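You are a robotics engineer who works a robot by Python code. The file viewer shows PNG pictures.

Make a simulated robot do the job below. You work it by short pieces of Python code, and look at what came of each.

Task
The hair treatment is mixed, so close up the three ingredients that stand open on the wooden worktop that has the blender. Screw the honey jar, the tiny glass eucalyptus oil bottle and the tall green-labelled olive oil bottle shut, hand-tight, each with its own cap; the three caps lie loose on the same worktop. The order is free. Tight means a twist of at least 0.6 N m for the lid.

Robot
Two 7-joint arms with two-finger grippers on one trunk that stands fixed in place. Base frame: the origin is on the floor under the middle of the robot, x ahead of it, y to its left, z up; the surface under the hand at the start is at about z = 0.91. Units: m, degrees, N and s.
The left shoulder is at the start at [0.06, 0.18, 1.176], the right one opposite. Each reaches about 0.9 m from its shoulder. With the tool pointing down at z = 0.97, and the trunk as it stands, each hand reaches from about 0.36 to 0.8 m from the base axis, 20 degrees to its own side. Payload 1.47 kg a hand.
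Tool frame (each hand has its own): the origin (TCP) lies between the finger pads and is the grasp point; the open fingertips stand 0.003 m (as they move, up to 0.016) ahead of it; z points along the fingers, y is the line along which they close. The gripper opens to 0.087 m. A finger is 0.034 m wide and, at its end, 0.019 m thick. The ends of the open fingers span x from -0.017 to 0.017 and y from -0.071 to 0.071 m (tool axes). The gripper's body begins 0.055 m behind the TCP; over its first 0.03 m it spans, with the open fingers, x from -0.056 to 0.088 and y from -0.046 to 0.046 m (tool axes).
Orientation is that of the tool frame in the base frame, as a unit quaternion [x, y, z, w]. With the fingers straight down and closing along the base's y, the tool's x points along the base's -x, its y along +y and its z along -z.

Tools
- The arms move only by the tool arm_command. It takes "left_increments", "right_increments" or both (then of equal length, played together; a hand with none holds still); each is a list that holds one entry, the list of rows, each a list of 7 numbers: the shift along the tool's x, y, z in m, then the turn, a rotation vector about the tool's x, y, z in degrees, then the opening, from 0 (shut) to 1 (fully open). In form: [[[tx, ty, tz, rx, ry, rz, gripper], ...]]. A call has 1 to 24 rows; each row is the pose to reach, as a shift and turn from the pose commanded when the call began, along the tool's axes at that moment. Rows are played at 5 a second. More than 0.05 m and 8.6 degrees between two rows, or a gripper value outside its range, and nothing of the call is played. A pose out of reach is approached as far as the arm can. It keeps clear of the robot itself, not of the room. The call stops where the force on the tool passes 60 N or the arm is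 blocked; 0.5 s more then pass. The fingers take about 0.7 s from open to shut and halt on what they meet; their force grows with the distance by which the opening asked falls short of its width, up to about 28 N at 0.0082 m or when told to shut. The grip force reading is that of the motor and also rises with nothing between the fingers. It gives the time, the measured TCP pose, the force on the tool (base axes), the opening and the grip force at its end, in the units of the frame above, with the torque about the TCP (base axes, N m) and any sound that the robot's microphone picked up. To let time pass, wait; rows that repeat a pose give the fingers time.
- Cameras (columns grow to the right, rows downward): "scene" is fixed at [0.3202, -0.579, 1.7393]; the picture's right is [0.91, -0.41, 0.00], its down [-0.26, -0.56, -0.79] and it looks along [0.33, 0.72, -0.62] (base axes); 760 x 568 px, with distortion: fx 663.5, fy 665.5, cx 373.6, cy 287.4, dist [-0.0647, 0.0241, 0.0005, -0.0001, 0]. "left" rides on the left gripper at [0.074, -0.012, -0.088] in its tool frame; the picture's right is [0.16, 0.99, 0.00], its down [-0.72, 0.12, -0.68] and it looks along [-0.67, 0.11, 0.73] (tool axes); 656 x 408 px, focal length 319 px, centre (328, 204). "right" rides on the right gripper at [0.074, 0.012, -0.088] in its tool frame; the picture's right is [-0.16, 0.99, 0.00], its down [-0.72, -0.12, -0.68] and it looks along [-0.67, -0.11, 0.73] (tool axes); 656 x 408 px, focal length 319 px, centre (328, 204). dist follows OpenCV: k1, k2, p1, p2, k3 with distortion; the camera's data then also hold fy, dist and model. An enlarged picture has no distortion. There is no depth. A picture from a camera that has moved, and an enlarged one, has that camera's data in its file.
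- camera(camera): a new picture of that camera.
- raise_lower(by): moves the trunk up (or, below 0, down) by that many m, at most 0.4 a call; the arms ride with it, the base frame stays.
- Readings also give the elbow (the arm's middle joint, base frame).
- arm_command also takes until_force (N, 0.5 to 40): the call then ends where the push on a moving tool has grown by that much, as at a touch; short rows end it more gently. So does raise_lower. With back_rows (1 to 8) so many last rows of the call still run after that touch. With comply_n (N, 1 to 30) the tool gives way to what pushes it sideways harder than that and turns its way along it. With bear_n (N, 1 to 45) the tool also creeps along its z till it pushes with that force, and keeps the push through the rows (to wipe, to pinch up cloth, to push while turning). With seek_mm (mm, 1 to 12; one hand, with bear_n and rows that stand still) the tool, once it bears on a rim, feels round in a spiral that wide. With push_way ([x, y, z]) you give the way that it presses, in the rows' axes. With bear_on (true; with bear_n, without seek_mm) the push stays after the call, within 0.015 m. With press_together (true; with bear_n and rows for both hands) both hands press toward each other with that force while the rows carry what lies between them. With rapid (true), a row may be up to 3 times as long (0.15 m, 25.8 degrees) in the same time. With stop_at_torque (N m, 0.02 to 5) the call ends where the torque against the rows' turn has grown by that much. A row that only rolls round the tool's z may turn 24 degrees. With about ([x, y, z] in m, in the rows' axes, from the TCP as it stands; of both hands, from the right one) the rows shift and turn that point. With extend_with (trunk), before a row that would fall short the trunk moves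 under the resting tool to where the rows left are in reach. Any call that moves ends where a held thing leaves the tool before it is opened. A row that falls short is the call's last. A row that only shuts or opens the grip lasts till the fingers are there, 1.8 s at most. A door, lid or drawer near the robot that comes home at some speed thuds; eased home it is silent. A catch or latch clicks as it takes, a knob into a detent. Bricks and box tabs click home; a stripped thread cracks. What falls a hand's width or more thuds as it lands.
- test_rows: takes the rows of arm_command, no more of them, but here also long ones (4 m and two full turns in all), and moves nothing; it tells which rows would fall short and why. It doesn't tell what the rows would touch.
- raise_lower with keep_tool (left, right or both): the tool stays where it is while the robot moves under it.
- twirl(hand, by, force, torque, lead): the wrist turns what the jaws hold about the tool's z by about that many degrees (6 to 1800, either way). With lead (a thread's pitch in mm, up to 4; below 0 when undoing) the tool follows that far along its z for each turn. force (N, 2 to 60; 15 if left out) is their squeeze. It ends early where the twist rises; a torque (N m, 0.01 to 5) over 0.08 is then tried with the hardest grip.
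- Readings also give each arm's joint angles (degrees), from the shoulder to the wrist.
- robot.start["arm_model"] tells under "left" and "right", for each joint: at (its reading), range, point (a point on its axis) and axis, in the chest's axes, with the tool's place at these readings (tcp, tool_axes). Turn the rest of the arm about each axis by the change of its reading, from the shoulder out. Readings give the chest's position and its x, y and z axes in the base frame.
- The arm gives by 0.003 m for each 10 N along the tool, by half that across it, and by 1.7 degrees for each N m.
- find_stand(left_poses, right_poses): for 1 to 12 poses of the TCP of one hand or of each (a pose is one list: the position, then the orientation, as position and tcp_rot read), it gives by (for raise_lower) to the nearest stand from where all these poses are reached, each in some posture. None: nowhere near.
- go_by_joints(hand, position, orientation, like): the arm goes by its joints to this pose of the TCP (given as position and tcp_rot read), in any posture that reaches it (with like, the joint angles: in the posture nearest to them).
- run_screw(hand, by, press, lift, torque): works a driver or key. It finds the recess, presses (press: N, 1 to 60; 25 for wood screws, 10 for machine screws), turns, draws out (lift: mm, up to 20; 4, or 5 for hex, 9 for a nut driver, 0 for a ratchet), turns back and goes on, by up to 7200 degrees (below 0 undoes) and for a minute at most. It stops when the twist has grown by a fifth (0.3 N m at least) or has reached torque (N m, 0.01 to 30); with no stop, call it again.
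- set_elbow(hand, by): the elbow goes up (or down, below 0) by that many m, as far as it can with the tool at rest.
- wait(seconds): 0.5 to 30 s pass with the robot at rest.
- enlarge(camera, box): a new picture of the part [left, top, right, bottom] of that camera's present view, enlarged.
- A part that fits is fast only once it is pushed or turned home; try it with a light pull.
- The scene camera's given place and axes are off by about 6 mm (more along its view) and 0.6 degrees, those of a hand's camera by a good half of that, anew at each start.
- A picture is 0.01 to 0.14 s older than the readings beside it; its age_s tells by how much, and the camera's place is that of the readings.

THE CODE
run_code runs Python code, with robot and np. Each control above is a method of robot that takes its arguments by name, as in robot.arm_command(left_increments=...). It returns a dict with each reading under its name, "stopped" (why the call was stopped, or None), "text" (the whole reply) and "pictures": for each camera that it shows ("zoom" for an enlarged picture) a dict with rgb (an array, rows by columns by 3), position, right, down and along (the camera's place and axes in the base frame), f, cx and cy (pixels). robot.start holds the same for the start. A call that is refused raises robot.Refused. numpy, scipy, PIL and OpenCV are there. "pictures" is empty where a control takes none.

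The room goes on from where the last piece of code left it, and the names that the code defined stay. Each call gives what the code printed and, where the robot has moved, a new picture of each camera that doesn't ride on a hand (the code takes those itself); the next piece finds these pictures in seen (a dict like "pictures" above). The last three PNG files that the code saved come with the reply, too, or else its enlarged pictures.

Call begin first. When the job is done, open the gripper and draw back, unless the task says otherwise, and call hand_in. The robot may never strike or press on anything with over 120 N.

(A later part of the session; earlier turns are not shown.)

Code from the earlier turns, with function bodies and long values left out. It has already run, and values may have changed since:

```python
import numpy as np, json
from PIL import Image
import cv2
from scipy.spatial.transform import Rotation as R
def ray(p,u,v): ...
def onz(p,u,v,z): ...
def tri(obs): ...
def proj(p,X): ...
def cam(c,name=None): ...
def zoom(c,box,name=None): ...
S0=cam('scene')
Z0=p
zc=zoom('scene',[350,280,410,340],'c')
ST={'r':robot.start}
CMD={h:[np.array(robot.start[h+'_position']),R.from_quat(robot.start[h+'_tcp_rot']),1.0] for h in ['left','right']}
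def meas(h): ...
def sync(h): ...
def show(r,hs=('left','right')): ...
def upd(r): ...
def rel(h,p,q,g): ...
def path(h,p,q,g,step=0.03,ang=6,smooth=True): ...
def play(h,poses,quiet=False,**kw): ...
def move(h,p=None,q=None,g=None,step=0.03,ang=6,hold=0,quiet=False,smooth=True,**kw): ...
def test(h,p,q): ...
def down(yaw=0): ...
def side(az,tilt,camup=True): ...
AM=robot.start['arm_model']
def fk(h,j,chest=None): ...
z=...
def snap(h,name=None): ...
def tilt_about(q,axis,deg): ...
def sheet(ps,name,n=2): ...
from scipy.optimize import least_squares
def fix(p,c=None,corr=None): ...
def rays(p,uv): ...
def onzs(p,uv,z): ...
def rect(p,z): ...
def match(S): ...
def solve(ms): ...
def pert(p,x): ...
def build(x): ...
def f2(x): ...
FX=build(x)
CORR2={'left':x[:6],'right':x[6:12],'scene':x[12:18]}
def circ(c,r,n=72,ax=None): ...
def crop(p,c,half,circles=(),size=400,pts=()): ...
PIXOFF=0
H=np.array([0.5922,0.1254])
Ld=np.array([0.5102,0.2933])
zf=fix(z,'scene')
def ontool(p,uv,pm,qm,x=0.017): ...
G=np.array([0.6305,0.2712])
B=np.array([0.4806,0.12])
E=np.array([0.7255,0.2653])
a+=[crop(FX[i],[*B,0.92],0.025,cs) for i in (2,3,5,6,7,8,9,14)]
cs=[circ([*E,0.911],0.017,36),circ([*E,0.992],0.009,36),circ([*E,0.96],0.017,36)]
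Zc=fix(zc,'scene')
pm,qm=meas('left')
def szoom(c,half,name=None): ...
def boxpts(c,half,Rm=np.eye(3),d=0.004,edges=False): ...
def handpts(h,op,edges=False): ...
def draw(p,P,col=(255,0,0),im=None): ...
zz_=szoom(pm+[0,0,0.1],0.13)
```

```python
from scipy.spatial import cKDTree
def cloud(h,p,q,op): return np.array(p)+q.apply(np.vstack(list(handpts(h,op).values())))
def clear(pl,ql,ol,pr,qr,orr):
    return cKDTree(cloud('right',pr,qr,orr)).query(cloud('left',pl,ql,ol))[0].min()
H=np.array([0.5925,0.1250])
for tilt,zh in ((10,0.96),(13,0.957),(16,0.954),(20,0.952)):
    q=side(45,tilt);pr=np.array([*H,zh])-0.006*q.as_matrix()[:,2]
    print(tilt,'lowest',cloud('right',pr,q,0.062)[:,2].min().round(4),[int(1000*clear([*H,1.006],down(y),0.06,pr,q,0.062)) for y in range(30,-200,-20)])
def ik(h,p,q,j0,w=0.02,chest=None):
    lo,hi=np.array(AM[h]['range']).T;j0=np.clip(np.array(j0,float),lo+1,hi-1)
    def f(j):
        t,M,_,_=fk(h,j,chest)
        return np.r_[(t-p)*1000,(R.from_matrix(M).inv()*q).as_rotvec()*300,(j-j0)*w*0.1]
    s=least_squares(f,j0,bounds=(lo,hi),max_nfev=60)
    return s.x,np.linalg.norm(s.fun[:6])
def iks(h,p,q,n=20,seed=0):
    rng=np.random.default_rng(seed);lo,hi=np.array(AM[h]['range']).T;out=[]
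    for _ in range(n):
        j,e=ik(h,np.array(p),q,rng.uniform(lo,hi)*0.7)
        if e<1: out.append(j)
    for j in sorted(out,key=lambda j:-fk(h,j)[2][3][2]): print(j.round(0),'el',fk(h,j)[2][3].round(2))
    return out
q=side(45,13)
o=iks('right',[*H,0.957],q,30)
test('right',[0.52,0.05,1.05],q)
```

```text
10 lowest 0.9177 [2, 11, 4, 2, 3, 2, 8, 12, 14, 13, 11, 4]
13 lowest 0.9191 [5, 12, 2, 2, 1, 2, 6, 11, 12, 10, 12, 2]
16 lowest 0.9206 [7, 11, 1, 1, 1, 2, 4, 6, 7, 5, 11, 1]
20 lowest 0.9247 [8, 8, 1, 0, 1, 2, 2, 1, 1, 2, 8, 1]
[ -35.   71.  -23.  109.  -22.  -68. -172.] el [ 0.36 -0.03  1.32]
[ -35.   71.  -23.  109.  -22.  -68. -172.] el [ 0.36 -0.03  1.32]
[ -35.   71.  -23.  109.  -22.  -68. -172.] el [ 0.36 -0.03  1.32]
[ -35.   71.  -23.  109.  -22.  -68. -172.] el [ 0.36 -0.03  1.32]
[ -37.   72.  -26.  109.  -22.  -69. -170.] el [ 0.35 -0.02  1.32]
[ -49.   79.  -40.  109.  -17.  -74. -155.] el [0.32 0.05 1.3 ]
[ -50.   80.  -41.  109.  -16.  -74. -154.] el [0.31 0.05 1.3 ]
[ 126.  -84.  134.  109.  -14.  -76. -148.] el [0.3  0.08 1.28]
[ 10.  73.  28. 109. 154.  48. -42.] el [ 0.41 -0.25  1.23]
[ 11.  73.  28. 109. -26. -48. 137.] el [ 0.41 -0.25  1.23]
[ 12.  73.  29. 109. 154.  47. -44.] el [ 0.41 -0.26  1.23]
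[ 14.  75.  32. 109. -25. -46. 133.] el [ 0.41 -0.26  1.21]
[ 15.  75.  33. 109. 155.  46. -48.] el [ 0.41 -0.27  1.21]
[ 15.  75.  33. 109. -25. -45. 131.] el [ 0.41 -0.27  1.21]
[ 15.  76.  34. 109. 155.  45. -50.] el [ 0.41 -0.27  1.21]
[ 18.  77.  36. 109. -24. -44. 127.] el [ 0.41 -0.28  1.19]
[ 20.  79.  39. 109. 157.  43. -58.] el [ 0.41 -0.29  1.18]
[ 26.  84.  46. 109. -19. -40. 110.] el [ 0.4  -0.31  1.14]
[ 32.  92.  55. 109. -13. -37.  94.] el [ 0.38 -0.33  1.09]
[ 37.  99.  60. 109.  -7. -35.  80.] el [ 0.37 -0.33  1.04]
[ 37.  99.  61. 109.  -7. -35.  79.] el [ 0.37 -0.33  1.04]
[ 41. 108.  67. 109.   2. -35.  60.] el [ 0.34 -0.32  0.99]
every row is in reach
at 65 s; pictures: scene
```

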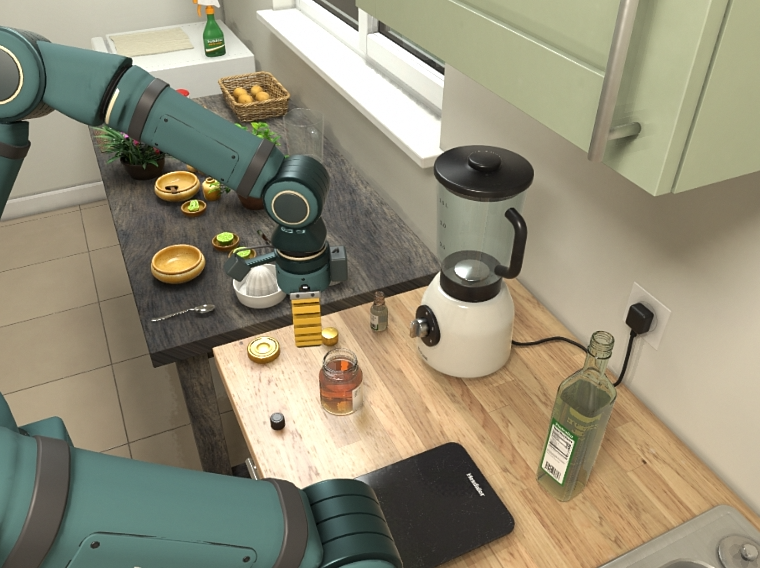

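```python
r=move('left',[0.50,0.30,1.12],down(0),g=1,quiet=True)
AZ=50;qh=side(AZ,10)
p1=np.array([0.52,-0.06,1.13])
j1,e=ik('right',p1,qh,[5,60,28,115,-26,-45,137]);print(j1,e,fk('right',j1)[2][3])
j0=np.array(ST['r']['right_joint angles'])
for t in np.linspace(0,1,9):
    p_,M_,pts,_=fk('right',j0+(j1-j0)*t);c=cloud('right',p_,R.from_matrix(M_),0.087)
    print(p_,c.min(0),c.max(0),pts[3])
```

```text
[ 37.3609  33.0954  37.2654 134.7355 -55.7323 -39.1197 169.2647] 0.00019232363006535383 [ 0.2514 -0.3894  1.4061]
[ 0.3995 -0.3595  1.1509] [ 0.2933 -0.4346  1.1489] [ 0.4554 -0.2845  1.3928] [ 0.1098 -0.3135  1.5122]
[ 0.4356 -0.343   1.1257] [ 0.3225 -0.4198  1.1206] [ 0.4853 -0.2663  1.3659] [ 0.1346 -0.3112  1.5085]
[ 0.4685 -0.3168  1.1013] [ 0.3558 -0.3906  1.0881] [ 0.5192 -0.2368  1.3371] [ 0.1587 -0.3127  1.5015]
[ 0.496  -0.281   1.0799] [ 0.375  -0.3462  1.0524] [ 0.5562 -0.1918  1.3081] [ 0.1815 -0.318   1.4915]
[ 0.5165 -0.237   1.0649] [ 0.3754 -0.319   1.0244] [ 0.5807 -0.1509  1.2807] [ 0.2021 -0.3267  1.4787]
[ 0.5289 -0.1879  1.0598] [ 0.3721 -0.3003  1.0088] [ 0.5931 -0.1206  1.2565] [ 0.2199 -0.3387  1.4634]
[ 0.5333 -0.1383  1.0681] [ 0.366  -0.2831  1.0136] [ 0.5953 -0.0981  1.2366] [ 0.2344 -0.3534  1.446 ]
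[ 0.53   -0.0937  1.0916] [ 0.3578 -0.2678  1.0488] [ 0.5895 -0.044   1.2284] [ 0.245  -0.3705  1.4267]
[ 0.52 -0.06  1.13] [ 0.3485 -0.2548  1.0867] [ 0.5806 -0.008   1.2514] [ 0.2514 -0.3894  1.4061]
at 68 s; pictures: scene
```

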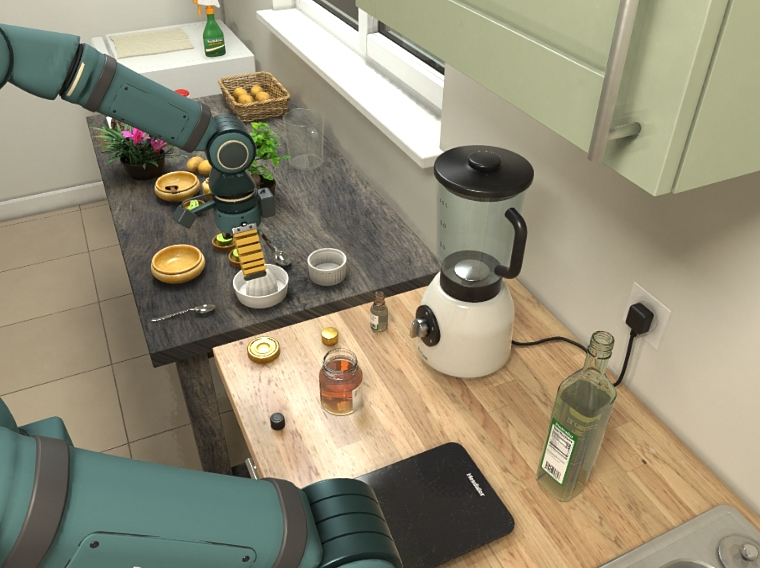

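```python
def fam(h,p,q,j0,idx=6,vals=()):
    lo,hi=np.array(AM[h]['range']).T;out=[]
    for v in vals:
        def f(j):
            t,M,_,_=fk(h,j)
            return np.r_[(t-p)*1000,(R.from_matrix(M).inv()*q).as_rotvec()*300,(j[idx]-v)*0.1]
        s=least_squares(f,np.clip(j0,lo+1,hi-1),bounds=(lo,hi),max_nfev=80);j0=s.x
        print(s.x.round(0),round(np.linalg.norm(s.fun[:6]),2),fk(h,s.x)[2][3].round(2));out.append(s.x)
    return out
o1=fam('right',p1,qh,j1,6,(160,145,130,115,100))
print();fam('right',np.array([*H,0.96]),qh,o1[2],6,(160,145,130,115,100))
print();fam('right',np.array([0.81,-0.16,1.02]),side(15,0),o1[2],6,(160,145,130,115,100))
print();fam('right',np.array([0.50,0.05,1.02]),side(45,0),o1[2],6,(160,145,130,115,100));
```

```text
[ 48.  39.  50. 135. -51. -32. 160.] 0.0 [ 0.25 -0.43  1.37]
[ 56.  47.  61. 135. -41. -24. 145.] 0.0 [ 0.24 -0.46  1.32]
[ 60.  53.  67. 135. -30. -20. 130.] 0.0 [ 0.24 -0.48  1.29]
[ 62.  57.  70. 135. -17. -18. 115.] 0.0 [ 0.24 -0.49  1.26]
[ 63.  62.  73. 135.  -5. -17. 100.] 0.0 [ 0.24 -0.49  1.23]

[ -2.  68.  11. 107. -37. -55. 160.] 0.0 [ 0.41 -0.19  1.28]
[ 11.  73.  27. 107. -37. -46. 145.] 0.0 [ 0.41 -0.26  1.23]
[ 21.  79.  39. 107. -34. -39. 130.] 0.0 [ 0.41 -0.3   1.18]
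[ 28.  86.  48. 107. -29. -33. 115.] 0.0 [ 0.39 -0.32  1.13]
[ 34.  92.  54. 107. -22. -30. 100.] 0.0 [ 0.38 -0.33  1.08]

[ 23.  68.  23.  80. -34. -45. 160.] 0.0 [ 0.39 -0.33  1.23]
[ 33.  74.  41.  80. -37. -38. 145.] 0.0 [ 0.37 -0.37  1.18]
[ 40.  82.  55.  80. -37. -32. 130.] 0.0 [ 0.36 -0.39  1.13]
[ 44.  89.  66.  80. -34. -27. 115.] 0.0 [ 0.35 -0.39  1.09]
[ 46.  95.  75.  80. -28. -23. 100.] 0.0 [ 0.34 -0.39  1.05]

[ -7.  58.  -1. 132. -35. -85. 160.] 0.0 [ 0.39 -0.2   1.34]
[ 13.  61.  19. 132. -39. -73. 145.] 0.0 [ 0.39 -0.29  1.29]
[ 29.  69.  35. 132. -40. -62. 130.] 0.0 [ 0.38 -0.36  1.22]
[ 41.  79.  46. 132. -38. -52. 115.] 0.0 [ 0.35 -0.4   1.14]
[ 49.  88.  54. 132. -32. -44. 100.] 0.0 [ 0.32 -0.42  1.08]
at 68 s; pictures: none, as the robot has not moved
```

```python
def gj(h,p,q,like):
    r=upd(robot.go_by_joints(hand=h,position=[float(v) for v in p],orientation=[float(v) for v in q.as_quat()],like=[float(v) for v in like]))
    CMD[h][0]=np.array(p,float);CMD[h][1]=q
    pm,qm=meas(h)
    if r['stopped'] or np.linalg.norm(pm-p)>0.005: sync(h)
    show(r,(h,));return r
p1=np.array([0.55,-0.02,1.12])
j1=fam('right',p1,qh,o1[1],6,(140,))[0]
j0=np.array(ST['r']['right_joint angles'])
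cs_=[cloud('right',fk('right',j0+(j1-j0)*t)[0],R.from_matrix(fk('right',j0+(j1-j0)*t)[1]),0.087) for t in np.linspace(0,1,15)]
c=np.vstack(cs_);print(c.min(0),c.max(0))
if c[:,2].min()>0.97 and c[:,0].max()<0.7:
    r=gj('right',p1,qh,j1)
    cam('right','a')
```

```text
[ 45.  50.  55. 129. -35. -27. 140.] 0.0 [ 0.29 -0.43  1.31]
[ 0.2933 -0.4346  0.9703] [0.6106 0.032  1.3928]
t 72.0 stopped None
  right [ 0.5494 -0.0202  1.1219] z [ 0.632  0.755 -0.177] x [0.115 0.134 0.984] F [0.7, -0.5, -0.7] T [0.01, 0.01, 0.01] op 0.0869 g 0.1 
     j [46.1, 51.7, 56.9, 129.1, -32.5, -25.5, 137.0] el [0.29, -0.4342, 1.3068]
at 72 s; pictures: scene, a.png
```

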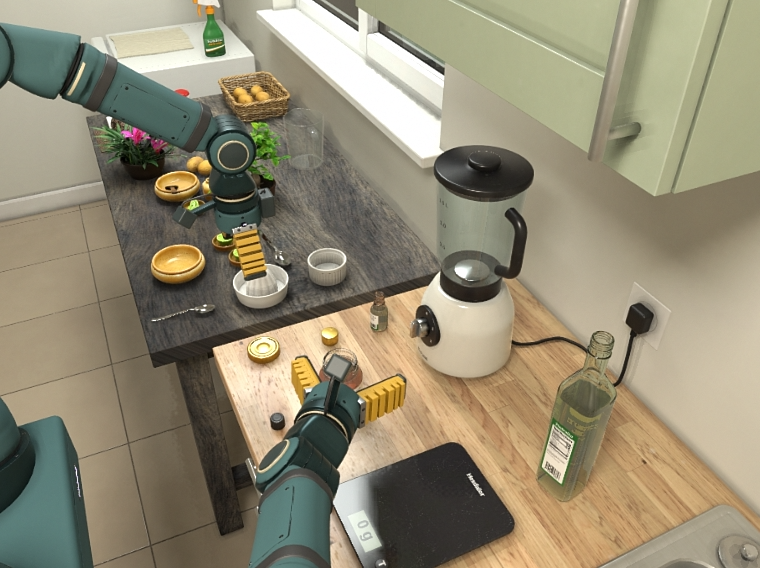

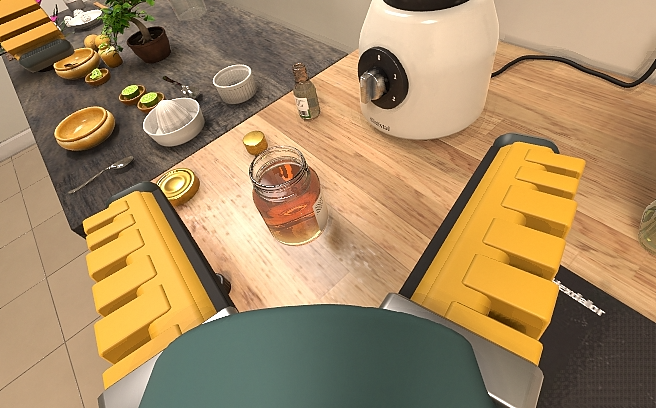

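```python
def hs(h):
    return fix(snap(h))
dh=np.array([np.cos(np.radians(AZ)),np.sin(np.radians(AZ)),0])
r=move('right',np.array([*H,1.03])-0.065*dh,qh,quiet=True)
r=move('right',np.array([*H,0.975])-0.055*dh,qh,step=0.015)
pr=hs('right')
cs=np.vstack([circ([*H,1.006],0.026),circ([*H,0.915],0.035),circ([*H,0.97],0.035)])
Image.fromarray(draw(pr,cs)).resize((1312,816)).save('a.png')
```

```text
t 75.5 stopped None
  right [0.5568 0.0839 0.9747] z [ 0.63   0.756 -0.178] x [0.115 0.136 0.984] F [-0.1, -1.1, -0.2] T [0.0, -0.01, 0.01] op 0.0869 g 0.1 
     j [29.5, 75.2, 41.1, 117.7, -33.3, -39.6, 125.1] el [0.3846, -0.3475, 1.184]
at 76 s; pictures: scene, a.png
```

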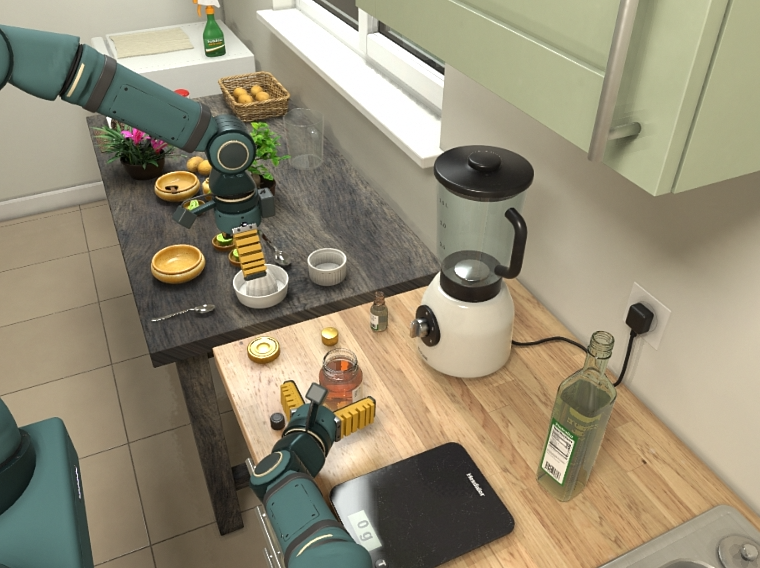

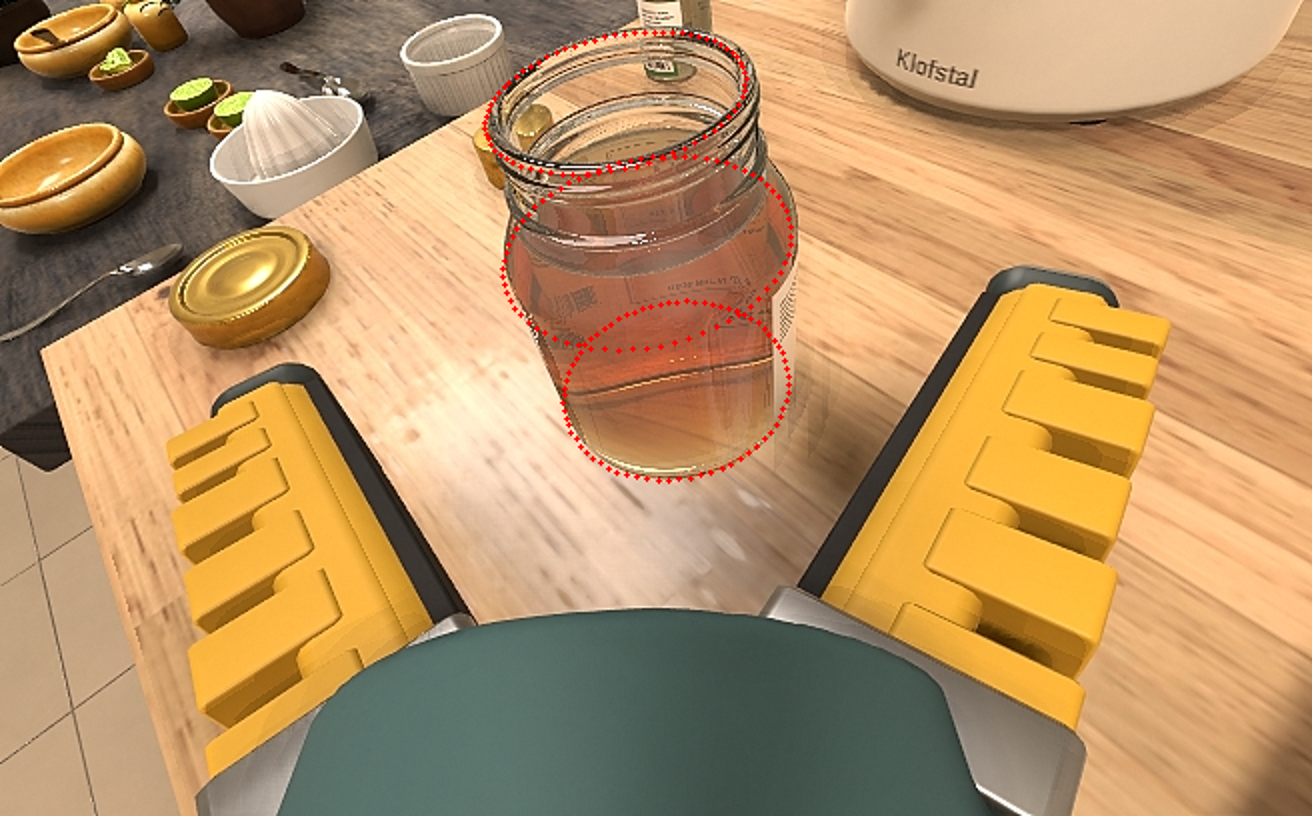

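```python
r=move('right',np.array([*H,0.96])-0.055*dh,qh,step=0.006,until_force=5)
r=move('right',np.array([*H,0.96])-0.002*dh,qh,step=0.008,until_force=5)
p_,q_,_=CMD['right']
r=play('right',[(p_,q_,g) for g in (0.92,0.86,0.81,0.77,0.73,0.69,0.69,0.69)])
pr=hs('right');Image.fromarray(draw(pr,cs)).save('a.png')
```

```text
t 77.3 stopped None
  right [0.5569 0.0827 0.96  ] z [ 0.631  0.756 -0.177] x [0.114 0.136 0.984] F [-0.1, 0.1, 0.1] T [0.01, 0.0, 0.01] op 0.0869 g 0.0 
     j [29.6, 76.7, 40.0, 116.7, -35.2, -39.9, 125.7] el [0.3856, -0.3451, 1.1698]
t 80.0 stopped None
  right [0.5912 0.1235 0.9607] z [ 0.631  0.756 -0.177] x [0.114 0.136 0.984] F [0.6, 0.6, -0.9] T [-0.01, 0.01, -0.01] op 0.0869 g 0.1 
     j [23.7, 80.2, 41.5, 107.6, -32.4, -36.8, 125.9] el [0.4037, -0.3069, 1.1618]
t 82.3 stopped None
  right [0.5915 0.1237 0.9607] z [ 0.629  0.757 -0.175] x [0.113 0.134 0.985] F [0.7, 0.6, 0.2] T [0.01, 0.04, 0.03] op 0.0682 g 22.4 
     j [23.7, 80.2, 41.5, 107.6, -32.5, -36.7, 125.9] el [0.4037, -0.3069, 1.1618]
at 83 s; pictures: scene, a.png
```

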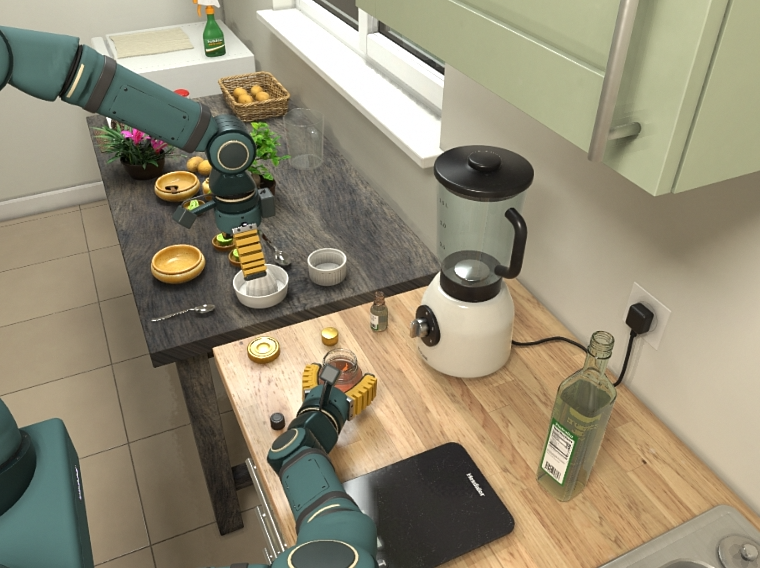

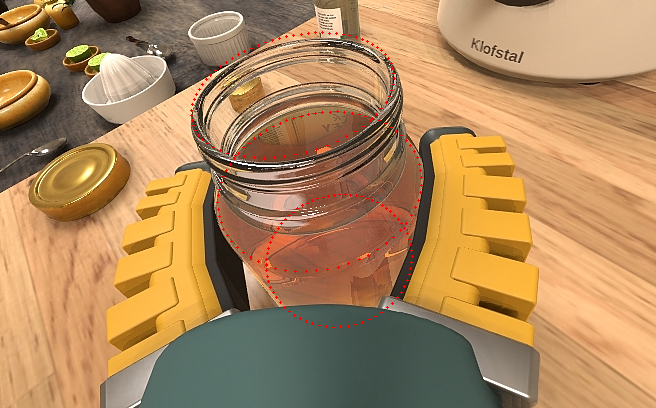

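```python
r=move('right',g=0.55,hold=3)
r=move('left',[0.53,0.24,1.13],down(-90),g=0.75,quiet=True)
V=[]
for yaw in (-90,-170):
    r=move('left',[*H,1.10],down(yaw),quiet=True)
    V.append(hs('left'))
show(r)
V.append(hs('right'));V.append(szoom([*H,0.99],0.06))
cs=[circ([*H,1.005],0.026)]
sheet([crop(p,[*H,1.0],0.04,cs,size=700) for p in V],'a',2)
```

```text
t 83.8 stopped None
  right [0.5915 0.1237 0.9607] z [ 0.63   0.757 -0.176] x [0.114 0.134 0.984] F [0.1, -0.4, 0.4] T [-0.04, 0.03, 0.02] op 0.0682 g 22.4 
     j [23.7, 80.2, 41.5, 107.6, -32.5, -36.7, 125.9] el [0.4037, -0.3069, 1.1618]
t 93.5 stopped None
  left [0.5923 0.1262 1.1001] z [ 0.002  0.    -1.   ] x [0.985 0.171 0.002] F [0.3, -0.9, 0.0] T [-0.03, 0.03, 0.0] op 0.066 g 3.1 
     j [9.6, 40.4, 28.4, 90.2, -41.9, 65.4, -134.3] el [0.3236, 0.2918, 1.4055]
  right [0.5915 0.1237 0.9606] z [ 0.632  0.755 -0.177] x [0.115 0.134 0.984] F [0.3, 0.2, -0.6] T [0.08, -0.02, -0.01] op 0.0682 g 22.3 
     j [23.8, 80.6, 41.4, 107.3, -32.9, -36.7, 125.9] el [0.4059, -0.3055, 1.163]
at 94 s; pictures: scene, a.png
```

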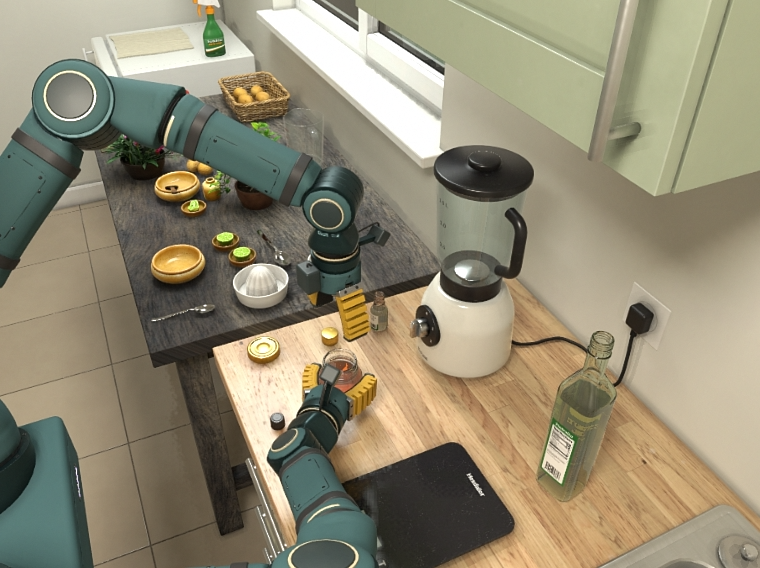

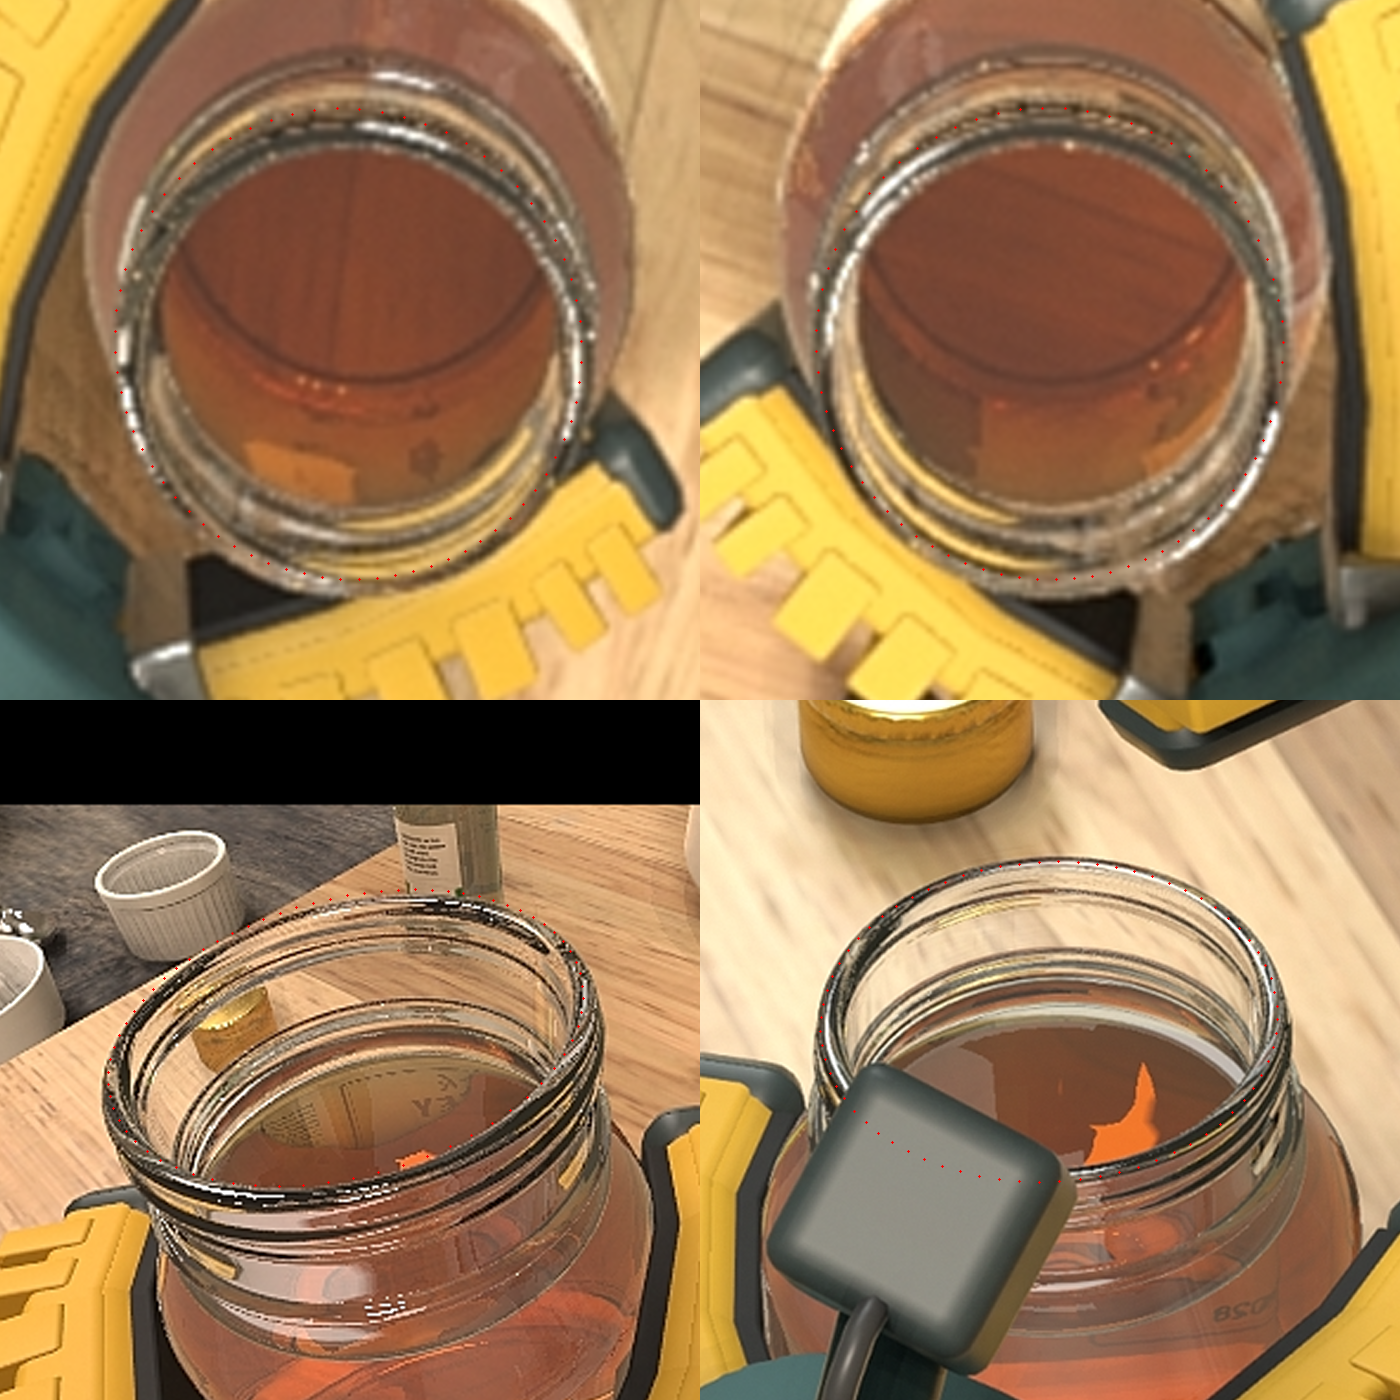

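```python
H=np.array([0.5917,0.1242])
Ld=np.array([0.5108,0.2915])
r=move('left',[*Ld,1.10],down(-170),quiet=True)
V=[]
r=move('left',[*Ld,0.99],down(-170),quiet=True);V.append(hs('left'))
r=move('left',[*Ld,0.99],down(-90),quiet=True);V.append(hs('left'))
show(r,('left',))
cs=[circ([*Ld,0.911],0.029),circ([*Ld,0.923],0.029)]
sheet([crop(p,[*Ld,0.92],0.04,cs,size=700) for p in V],'a',2)
```

```text
t 102.3 stopped None
  left [0.5122 0.2926 0.9897] z [ 0.  0. -1.] x [0.003 1.    0.   ] F [0.1, -0.2, 0.1] T [-0.01, 0.0, 0.0] op 0.066 g 3.3 
     j [17.5, 32.6, 5.7, 109.7, -37.2, 39.3, -73.4] el [0.2764, 0.3385, 1.4242]
at 103 s; pictures: scene, a.png
```

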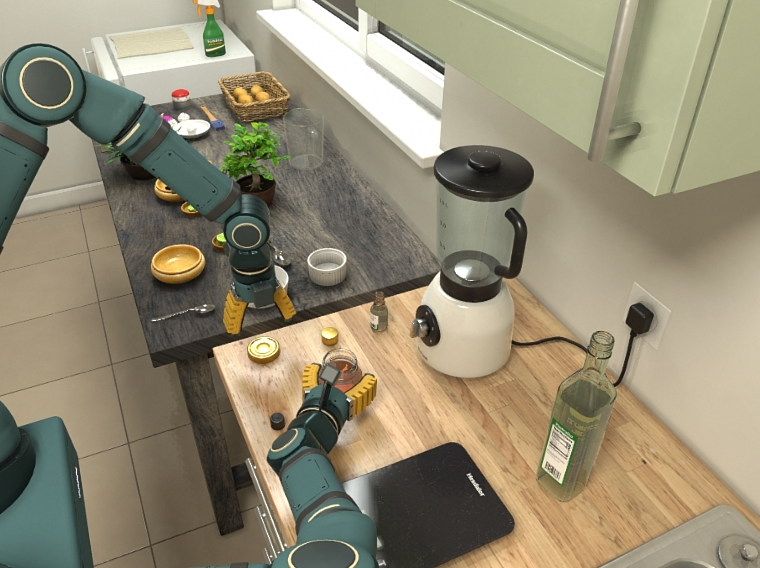

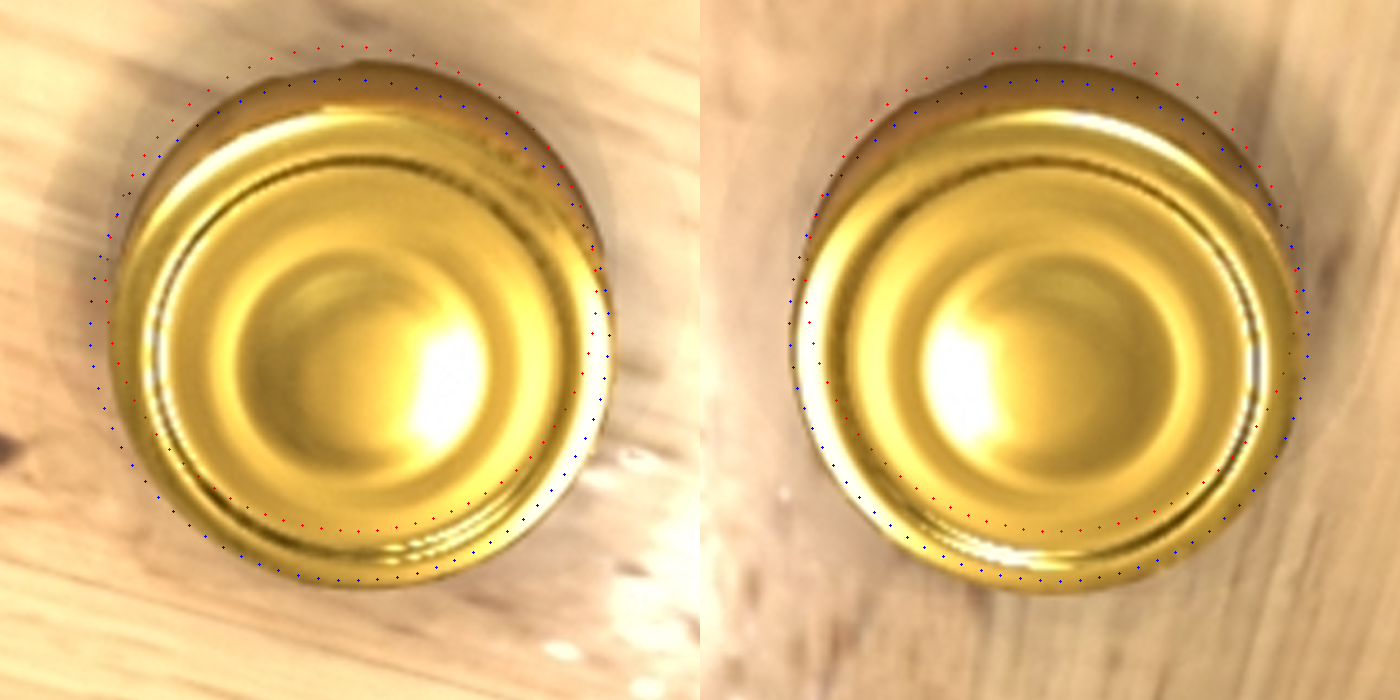

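```python
Ld=np.array([0.5105,0.2900])
r=move('left',[0.5097,0.2893,0.945],down(-90),g=0.75,step=0.012,hold=1)
p=hs('left')
cs=[circ([*Ld,0.911],0.0285),circ([*Ld,0.923],0.0285),circ([*Ld,0.923],0.0232)]
a=crop(p,[*Ld,0.92],0.045,cs,size=700)
r=move('left',[0.5097,0.2893,0.915],step=0.002,until_force=3)
p=hs('left');show(ST['r'],('left',))
sheet([a,crop(p,[*Ld,0.92],0.045,cs,size=700)],'a',2)
szoom([*Ld,0.94],0.06,'b');
```

```text
t 104.5 stopped None
  left [0.5095 0.2906 0.9442] z [ 0.  0. -1.] x [0.003 1.    0.   ] F [0.7, 0.7, 0.6] T [-0.03, 0.02, 0.01] op 0.066 g 3.3 
     j [17.1, 37.7, 3.1, 109.8, -40.4, 33.8, -70.6] el [0.3026, 0.3384, 1.3978]
  !! stopped in row 14 (left hand): the force on the tool changed by as much as was asked; the commanded pose now lies on the row's line, as far along as the tool got err 0.0086 0.2
t 108.4 stopped stopped in row 14 (left hand): the force on the tool changed by as much as was asked; the commanded pose now lies on the row's line, as far along as the tool got
  left [0.5114 0.2903 0.9234] z [ 0.  0. -1.] x [0.003 1.    0.   ] F [0.5, 0.3, 1.1] T [0.0, -0.01, -0.02] op 0.066 g 3.2 
     j [17.0, 40.5, 1.8, 109.2, -41.7, 31.5, -69.5] el [0.3159, 0.3389, 1.3851]
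t 108.9 stopped None
  left [0.5113 0.2903 0.9235] z [ 0.  0. -1.] x [0.003 1.    0.   ] F [0.5, 0.5, 1.4] T [-0.01, 0.01, 0.01] op 0.066 g 2.8 
     j [17.0, 40.5, 1.8, 109.2, -41.7, 31.5, -69.5] el [0.3159, 0.3389, 1.3851]
at 109 s; pictures: scene, a.png, b.png
```

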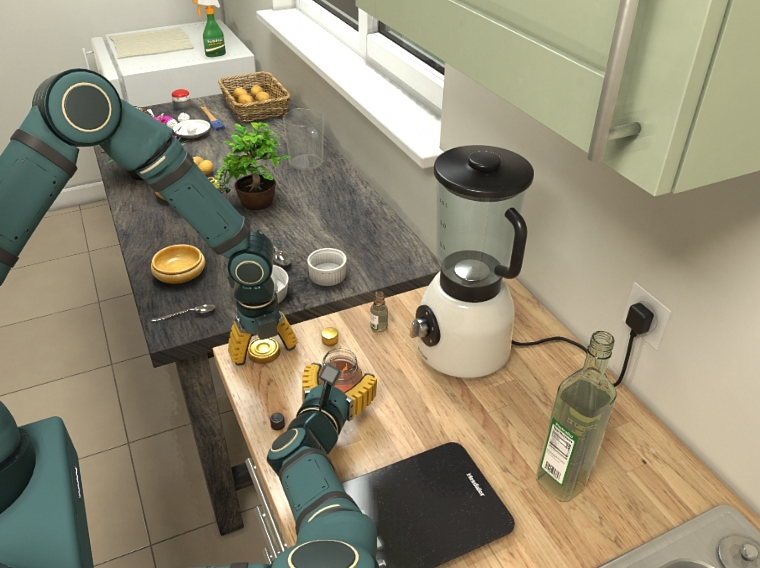

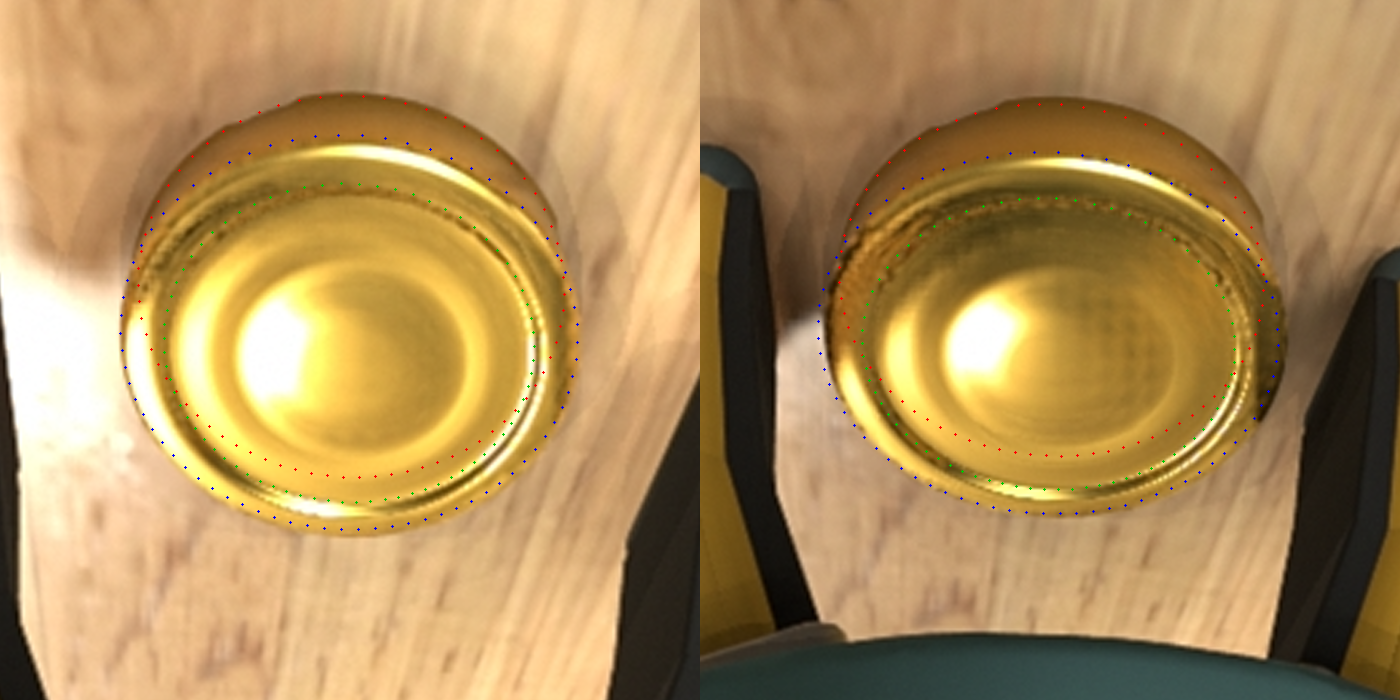

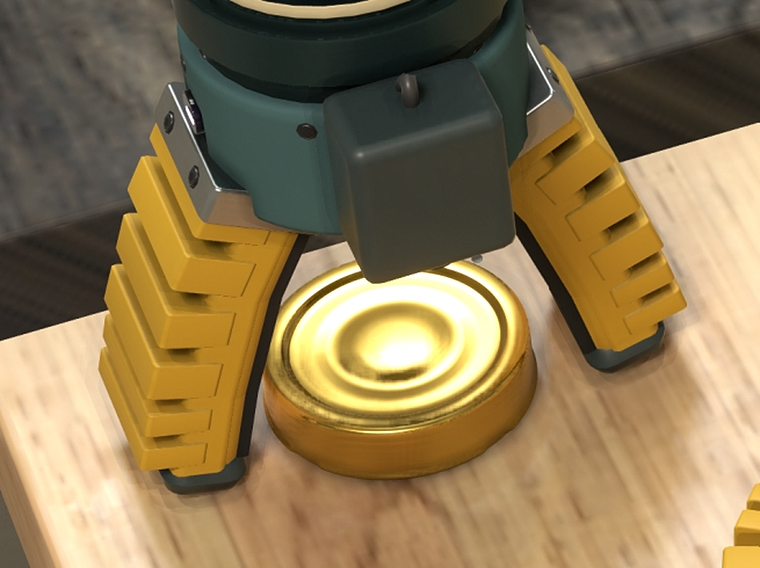

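```python
p_,q_,_=CMD['left'];p_=p_+[0,0,0.0032]
r=play('left',[(p_,q_,g) for g in (0.75,0.75,0.68,0.63,0.58,0.53,0.45,0.4,0.4,0.4)])
p=hs('left');a=crop(p,[*Ld,0.92],0.045,cs,size=700)
r=move('left',p_+[0,0,0.03],step=0.008)
p=hs('left');pm,qm=meas('left')
c0=pm+qm.apply([0,0,0.0155]);cs2=[circ(c0,0.0285),circ(c0+[0,0,0.012],0.0285),circ(c0+[0,0,0.012],0.0232)]
sheet([a,crop(p,c0+[0,0,0.009],0.045,cs2,size=700)],'a',2)
szoom(pm,0.06,'b');
```

```text
t 111.4 stopped None
  left [0.5108 0.2907 0.9263] z [ 0.001 -0.001 -1.   ] x [ 0.003  1.    -0.001] F [0.2, 1.1, 3.2] T [-0.06, -0.09, -0.02] op 0.0514 g 28.6 
     j [17.0, 40.0, 2.0, 109.3, -41.5, 31.9, -69.7] el [0.3086, 0.3395, 1.3876]
t 113.4 stopped None
  left [0.51   0.2928 0.9558] z [-0.001  0.001 -1.   ] x [0.003 1.    0.001] F [-0.2, 0.0, -0.7] T [-0.01, 0.02, 0.06] op 0.0508 g 27.6 
     j [17.1, 36.4, 3.7, 109.9, -39.7, 35.2, -71.2] el [0.2954, 0.3346, 1.4072]
at 114 s; pictures: scene, a.png, b.png
```

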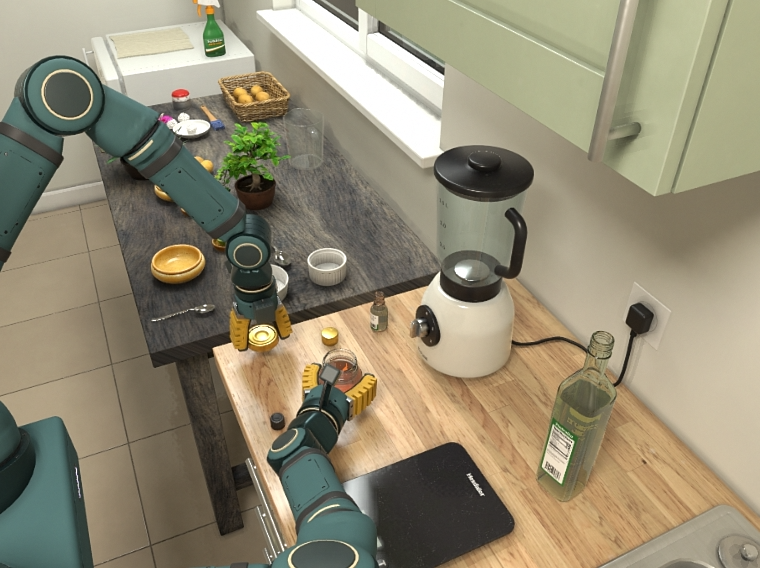

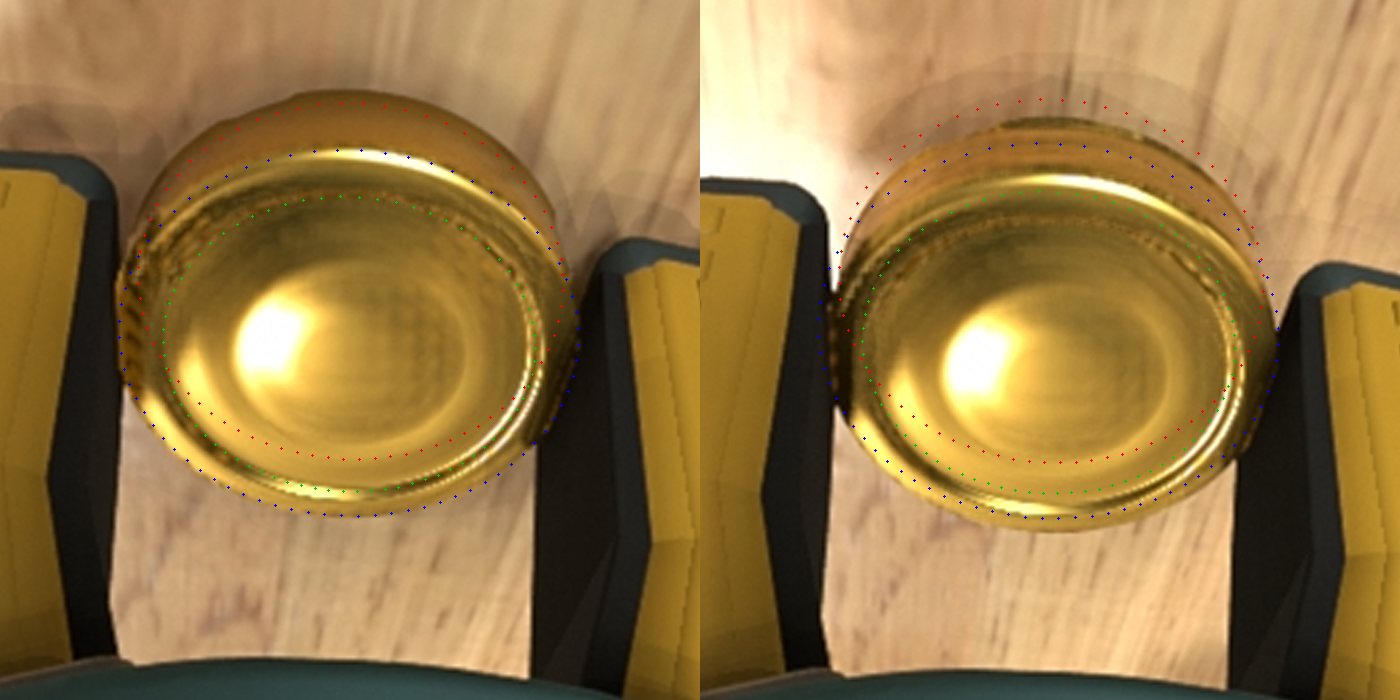

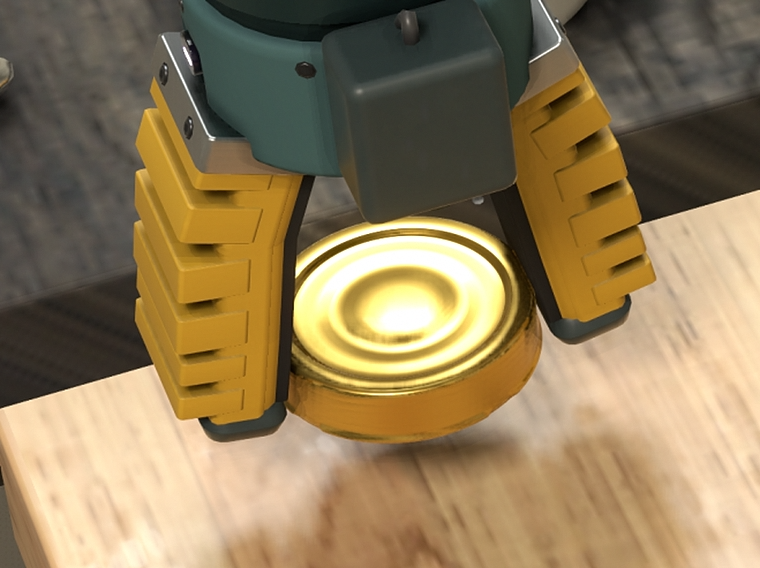

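```python
r=move('left',[0.52,0.27,1.07],down(-90),quiet=True)
r=move('left',[*H,1.07],down(-90),quiet=True)
V=[];PP=[]
for yaw in (-90,-170):
    r=move('left',[*H,1.04],down(yaw),step=0.01,hold=1,quiet=True)
    pr=hs('right');pm,qm=meas('left');print(pm,qm.as_matrix()[:,2]);PP.append((pm,qm))
    V.append(pr);V.append(hs('left'))
def lidc(pm,qm,off,r=0.0285,h=0.012): return [circ(pm+qm.apply(off),r,ax=qm),circ(pm+qm.apply(np.array(off)-[0,0,h]),r,ax=qm)]
ims=[]
for i,p in enumerate(V):
    pm,qm=PP[i//2]
    ims.append(crop(p,[*H,1.02],0.045,lidc(pm,qm,[0,0,0.0155])+[circ([*H,1.005],0.026)],size=700))
sheet(ims,'a',2)
```

```text
[0.5903 0.1249 1.0392] [-0.0014  0.0014 -1.    ]
[0.5897 0.1249 1.0394] [ 0.  0. -1.]
at 125 s; pictures: scene, a.png
```

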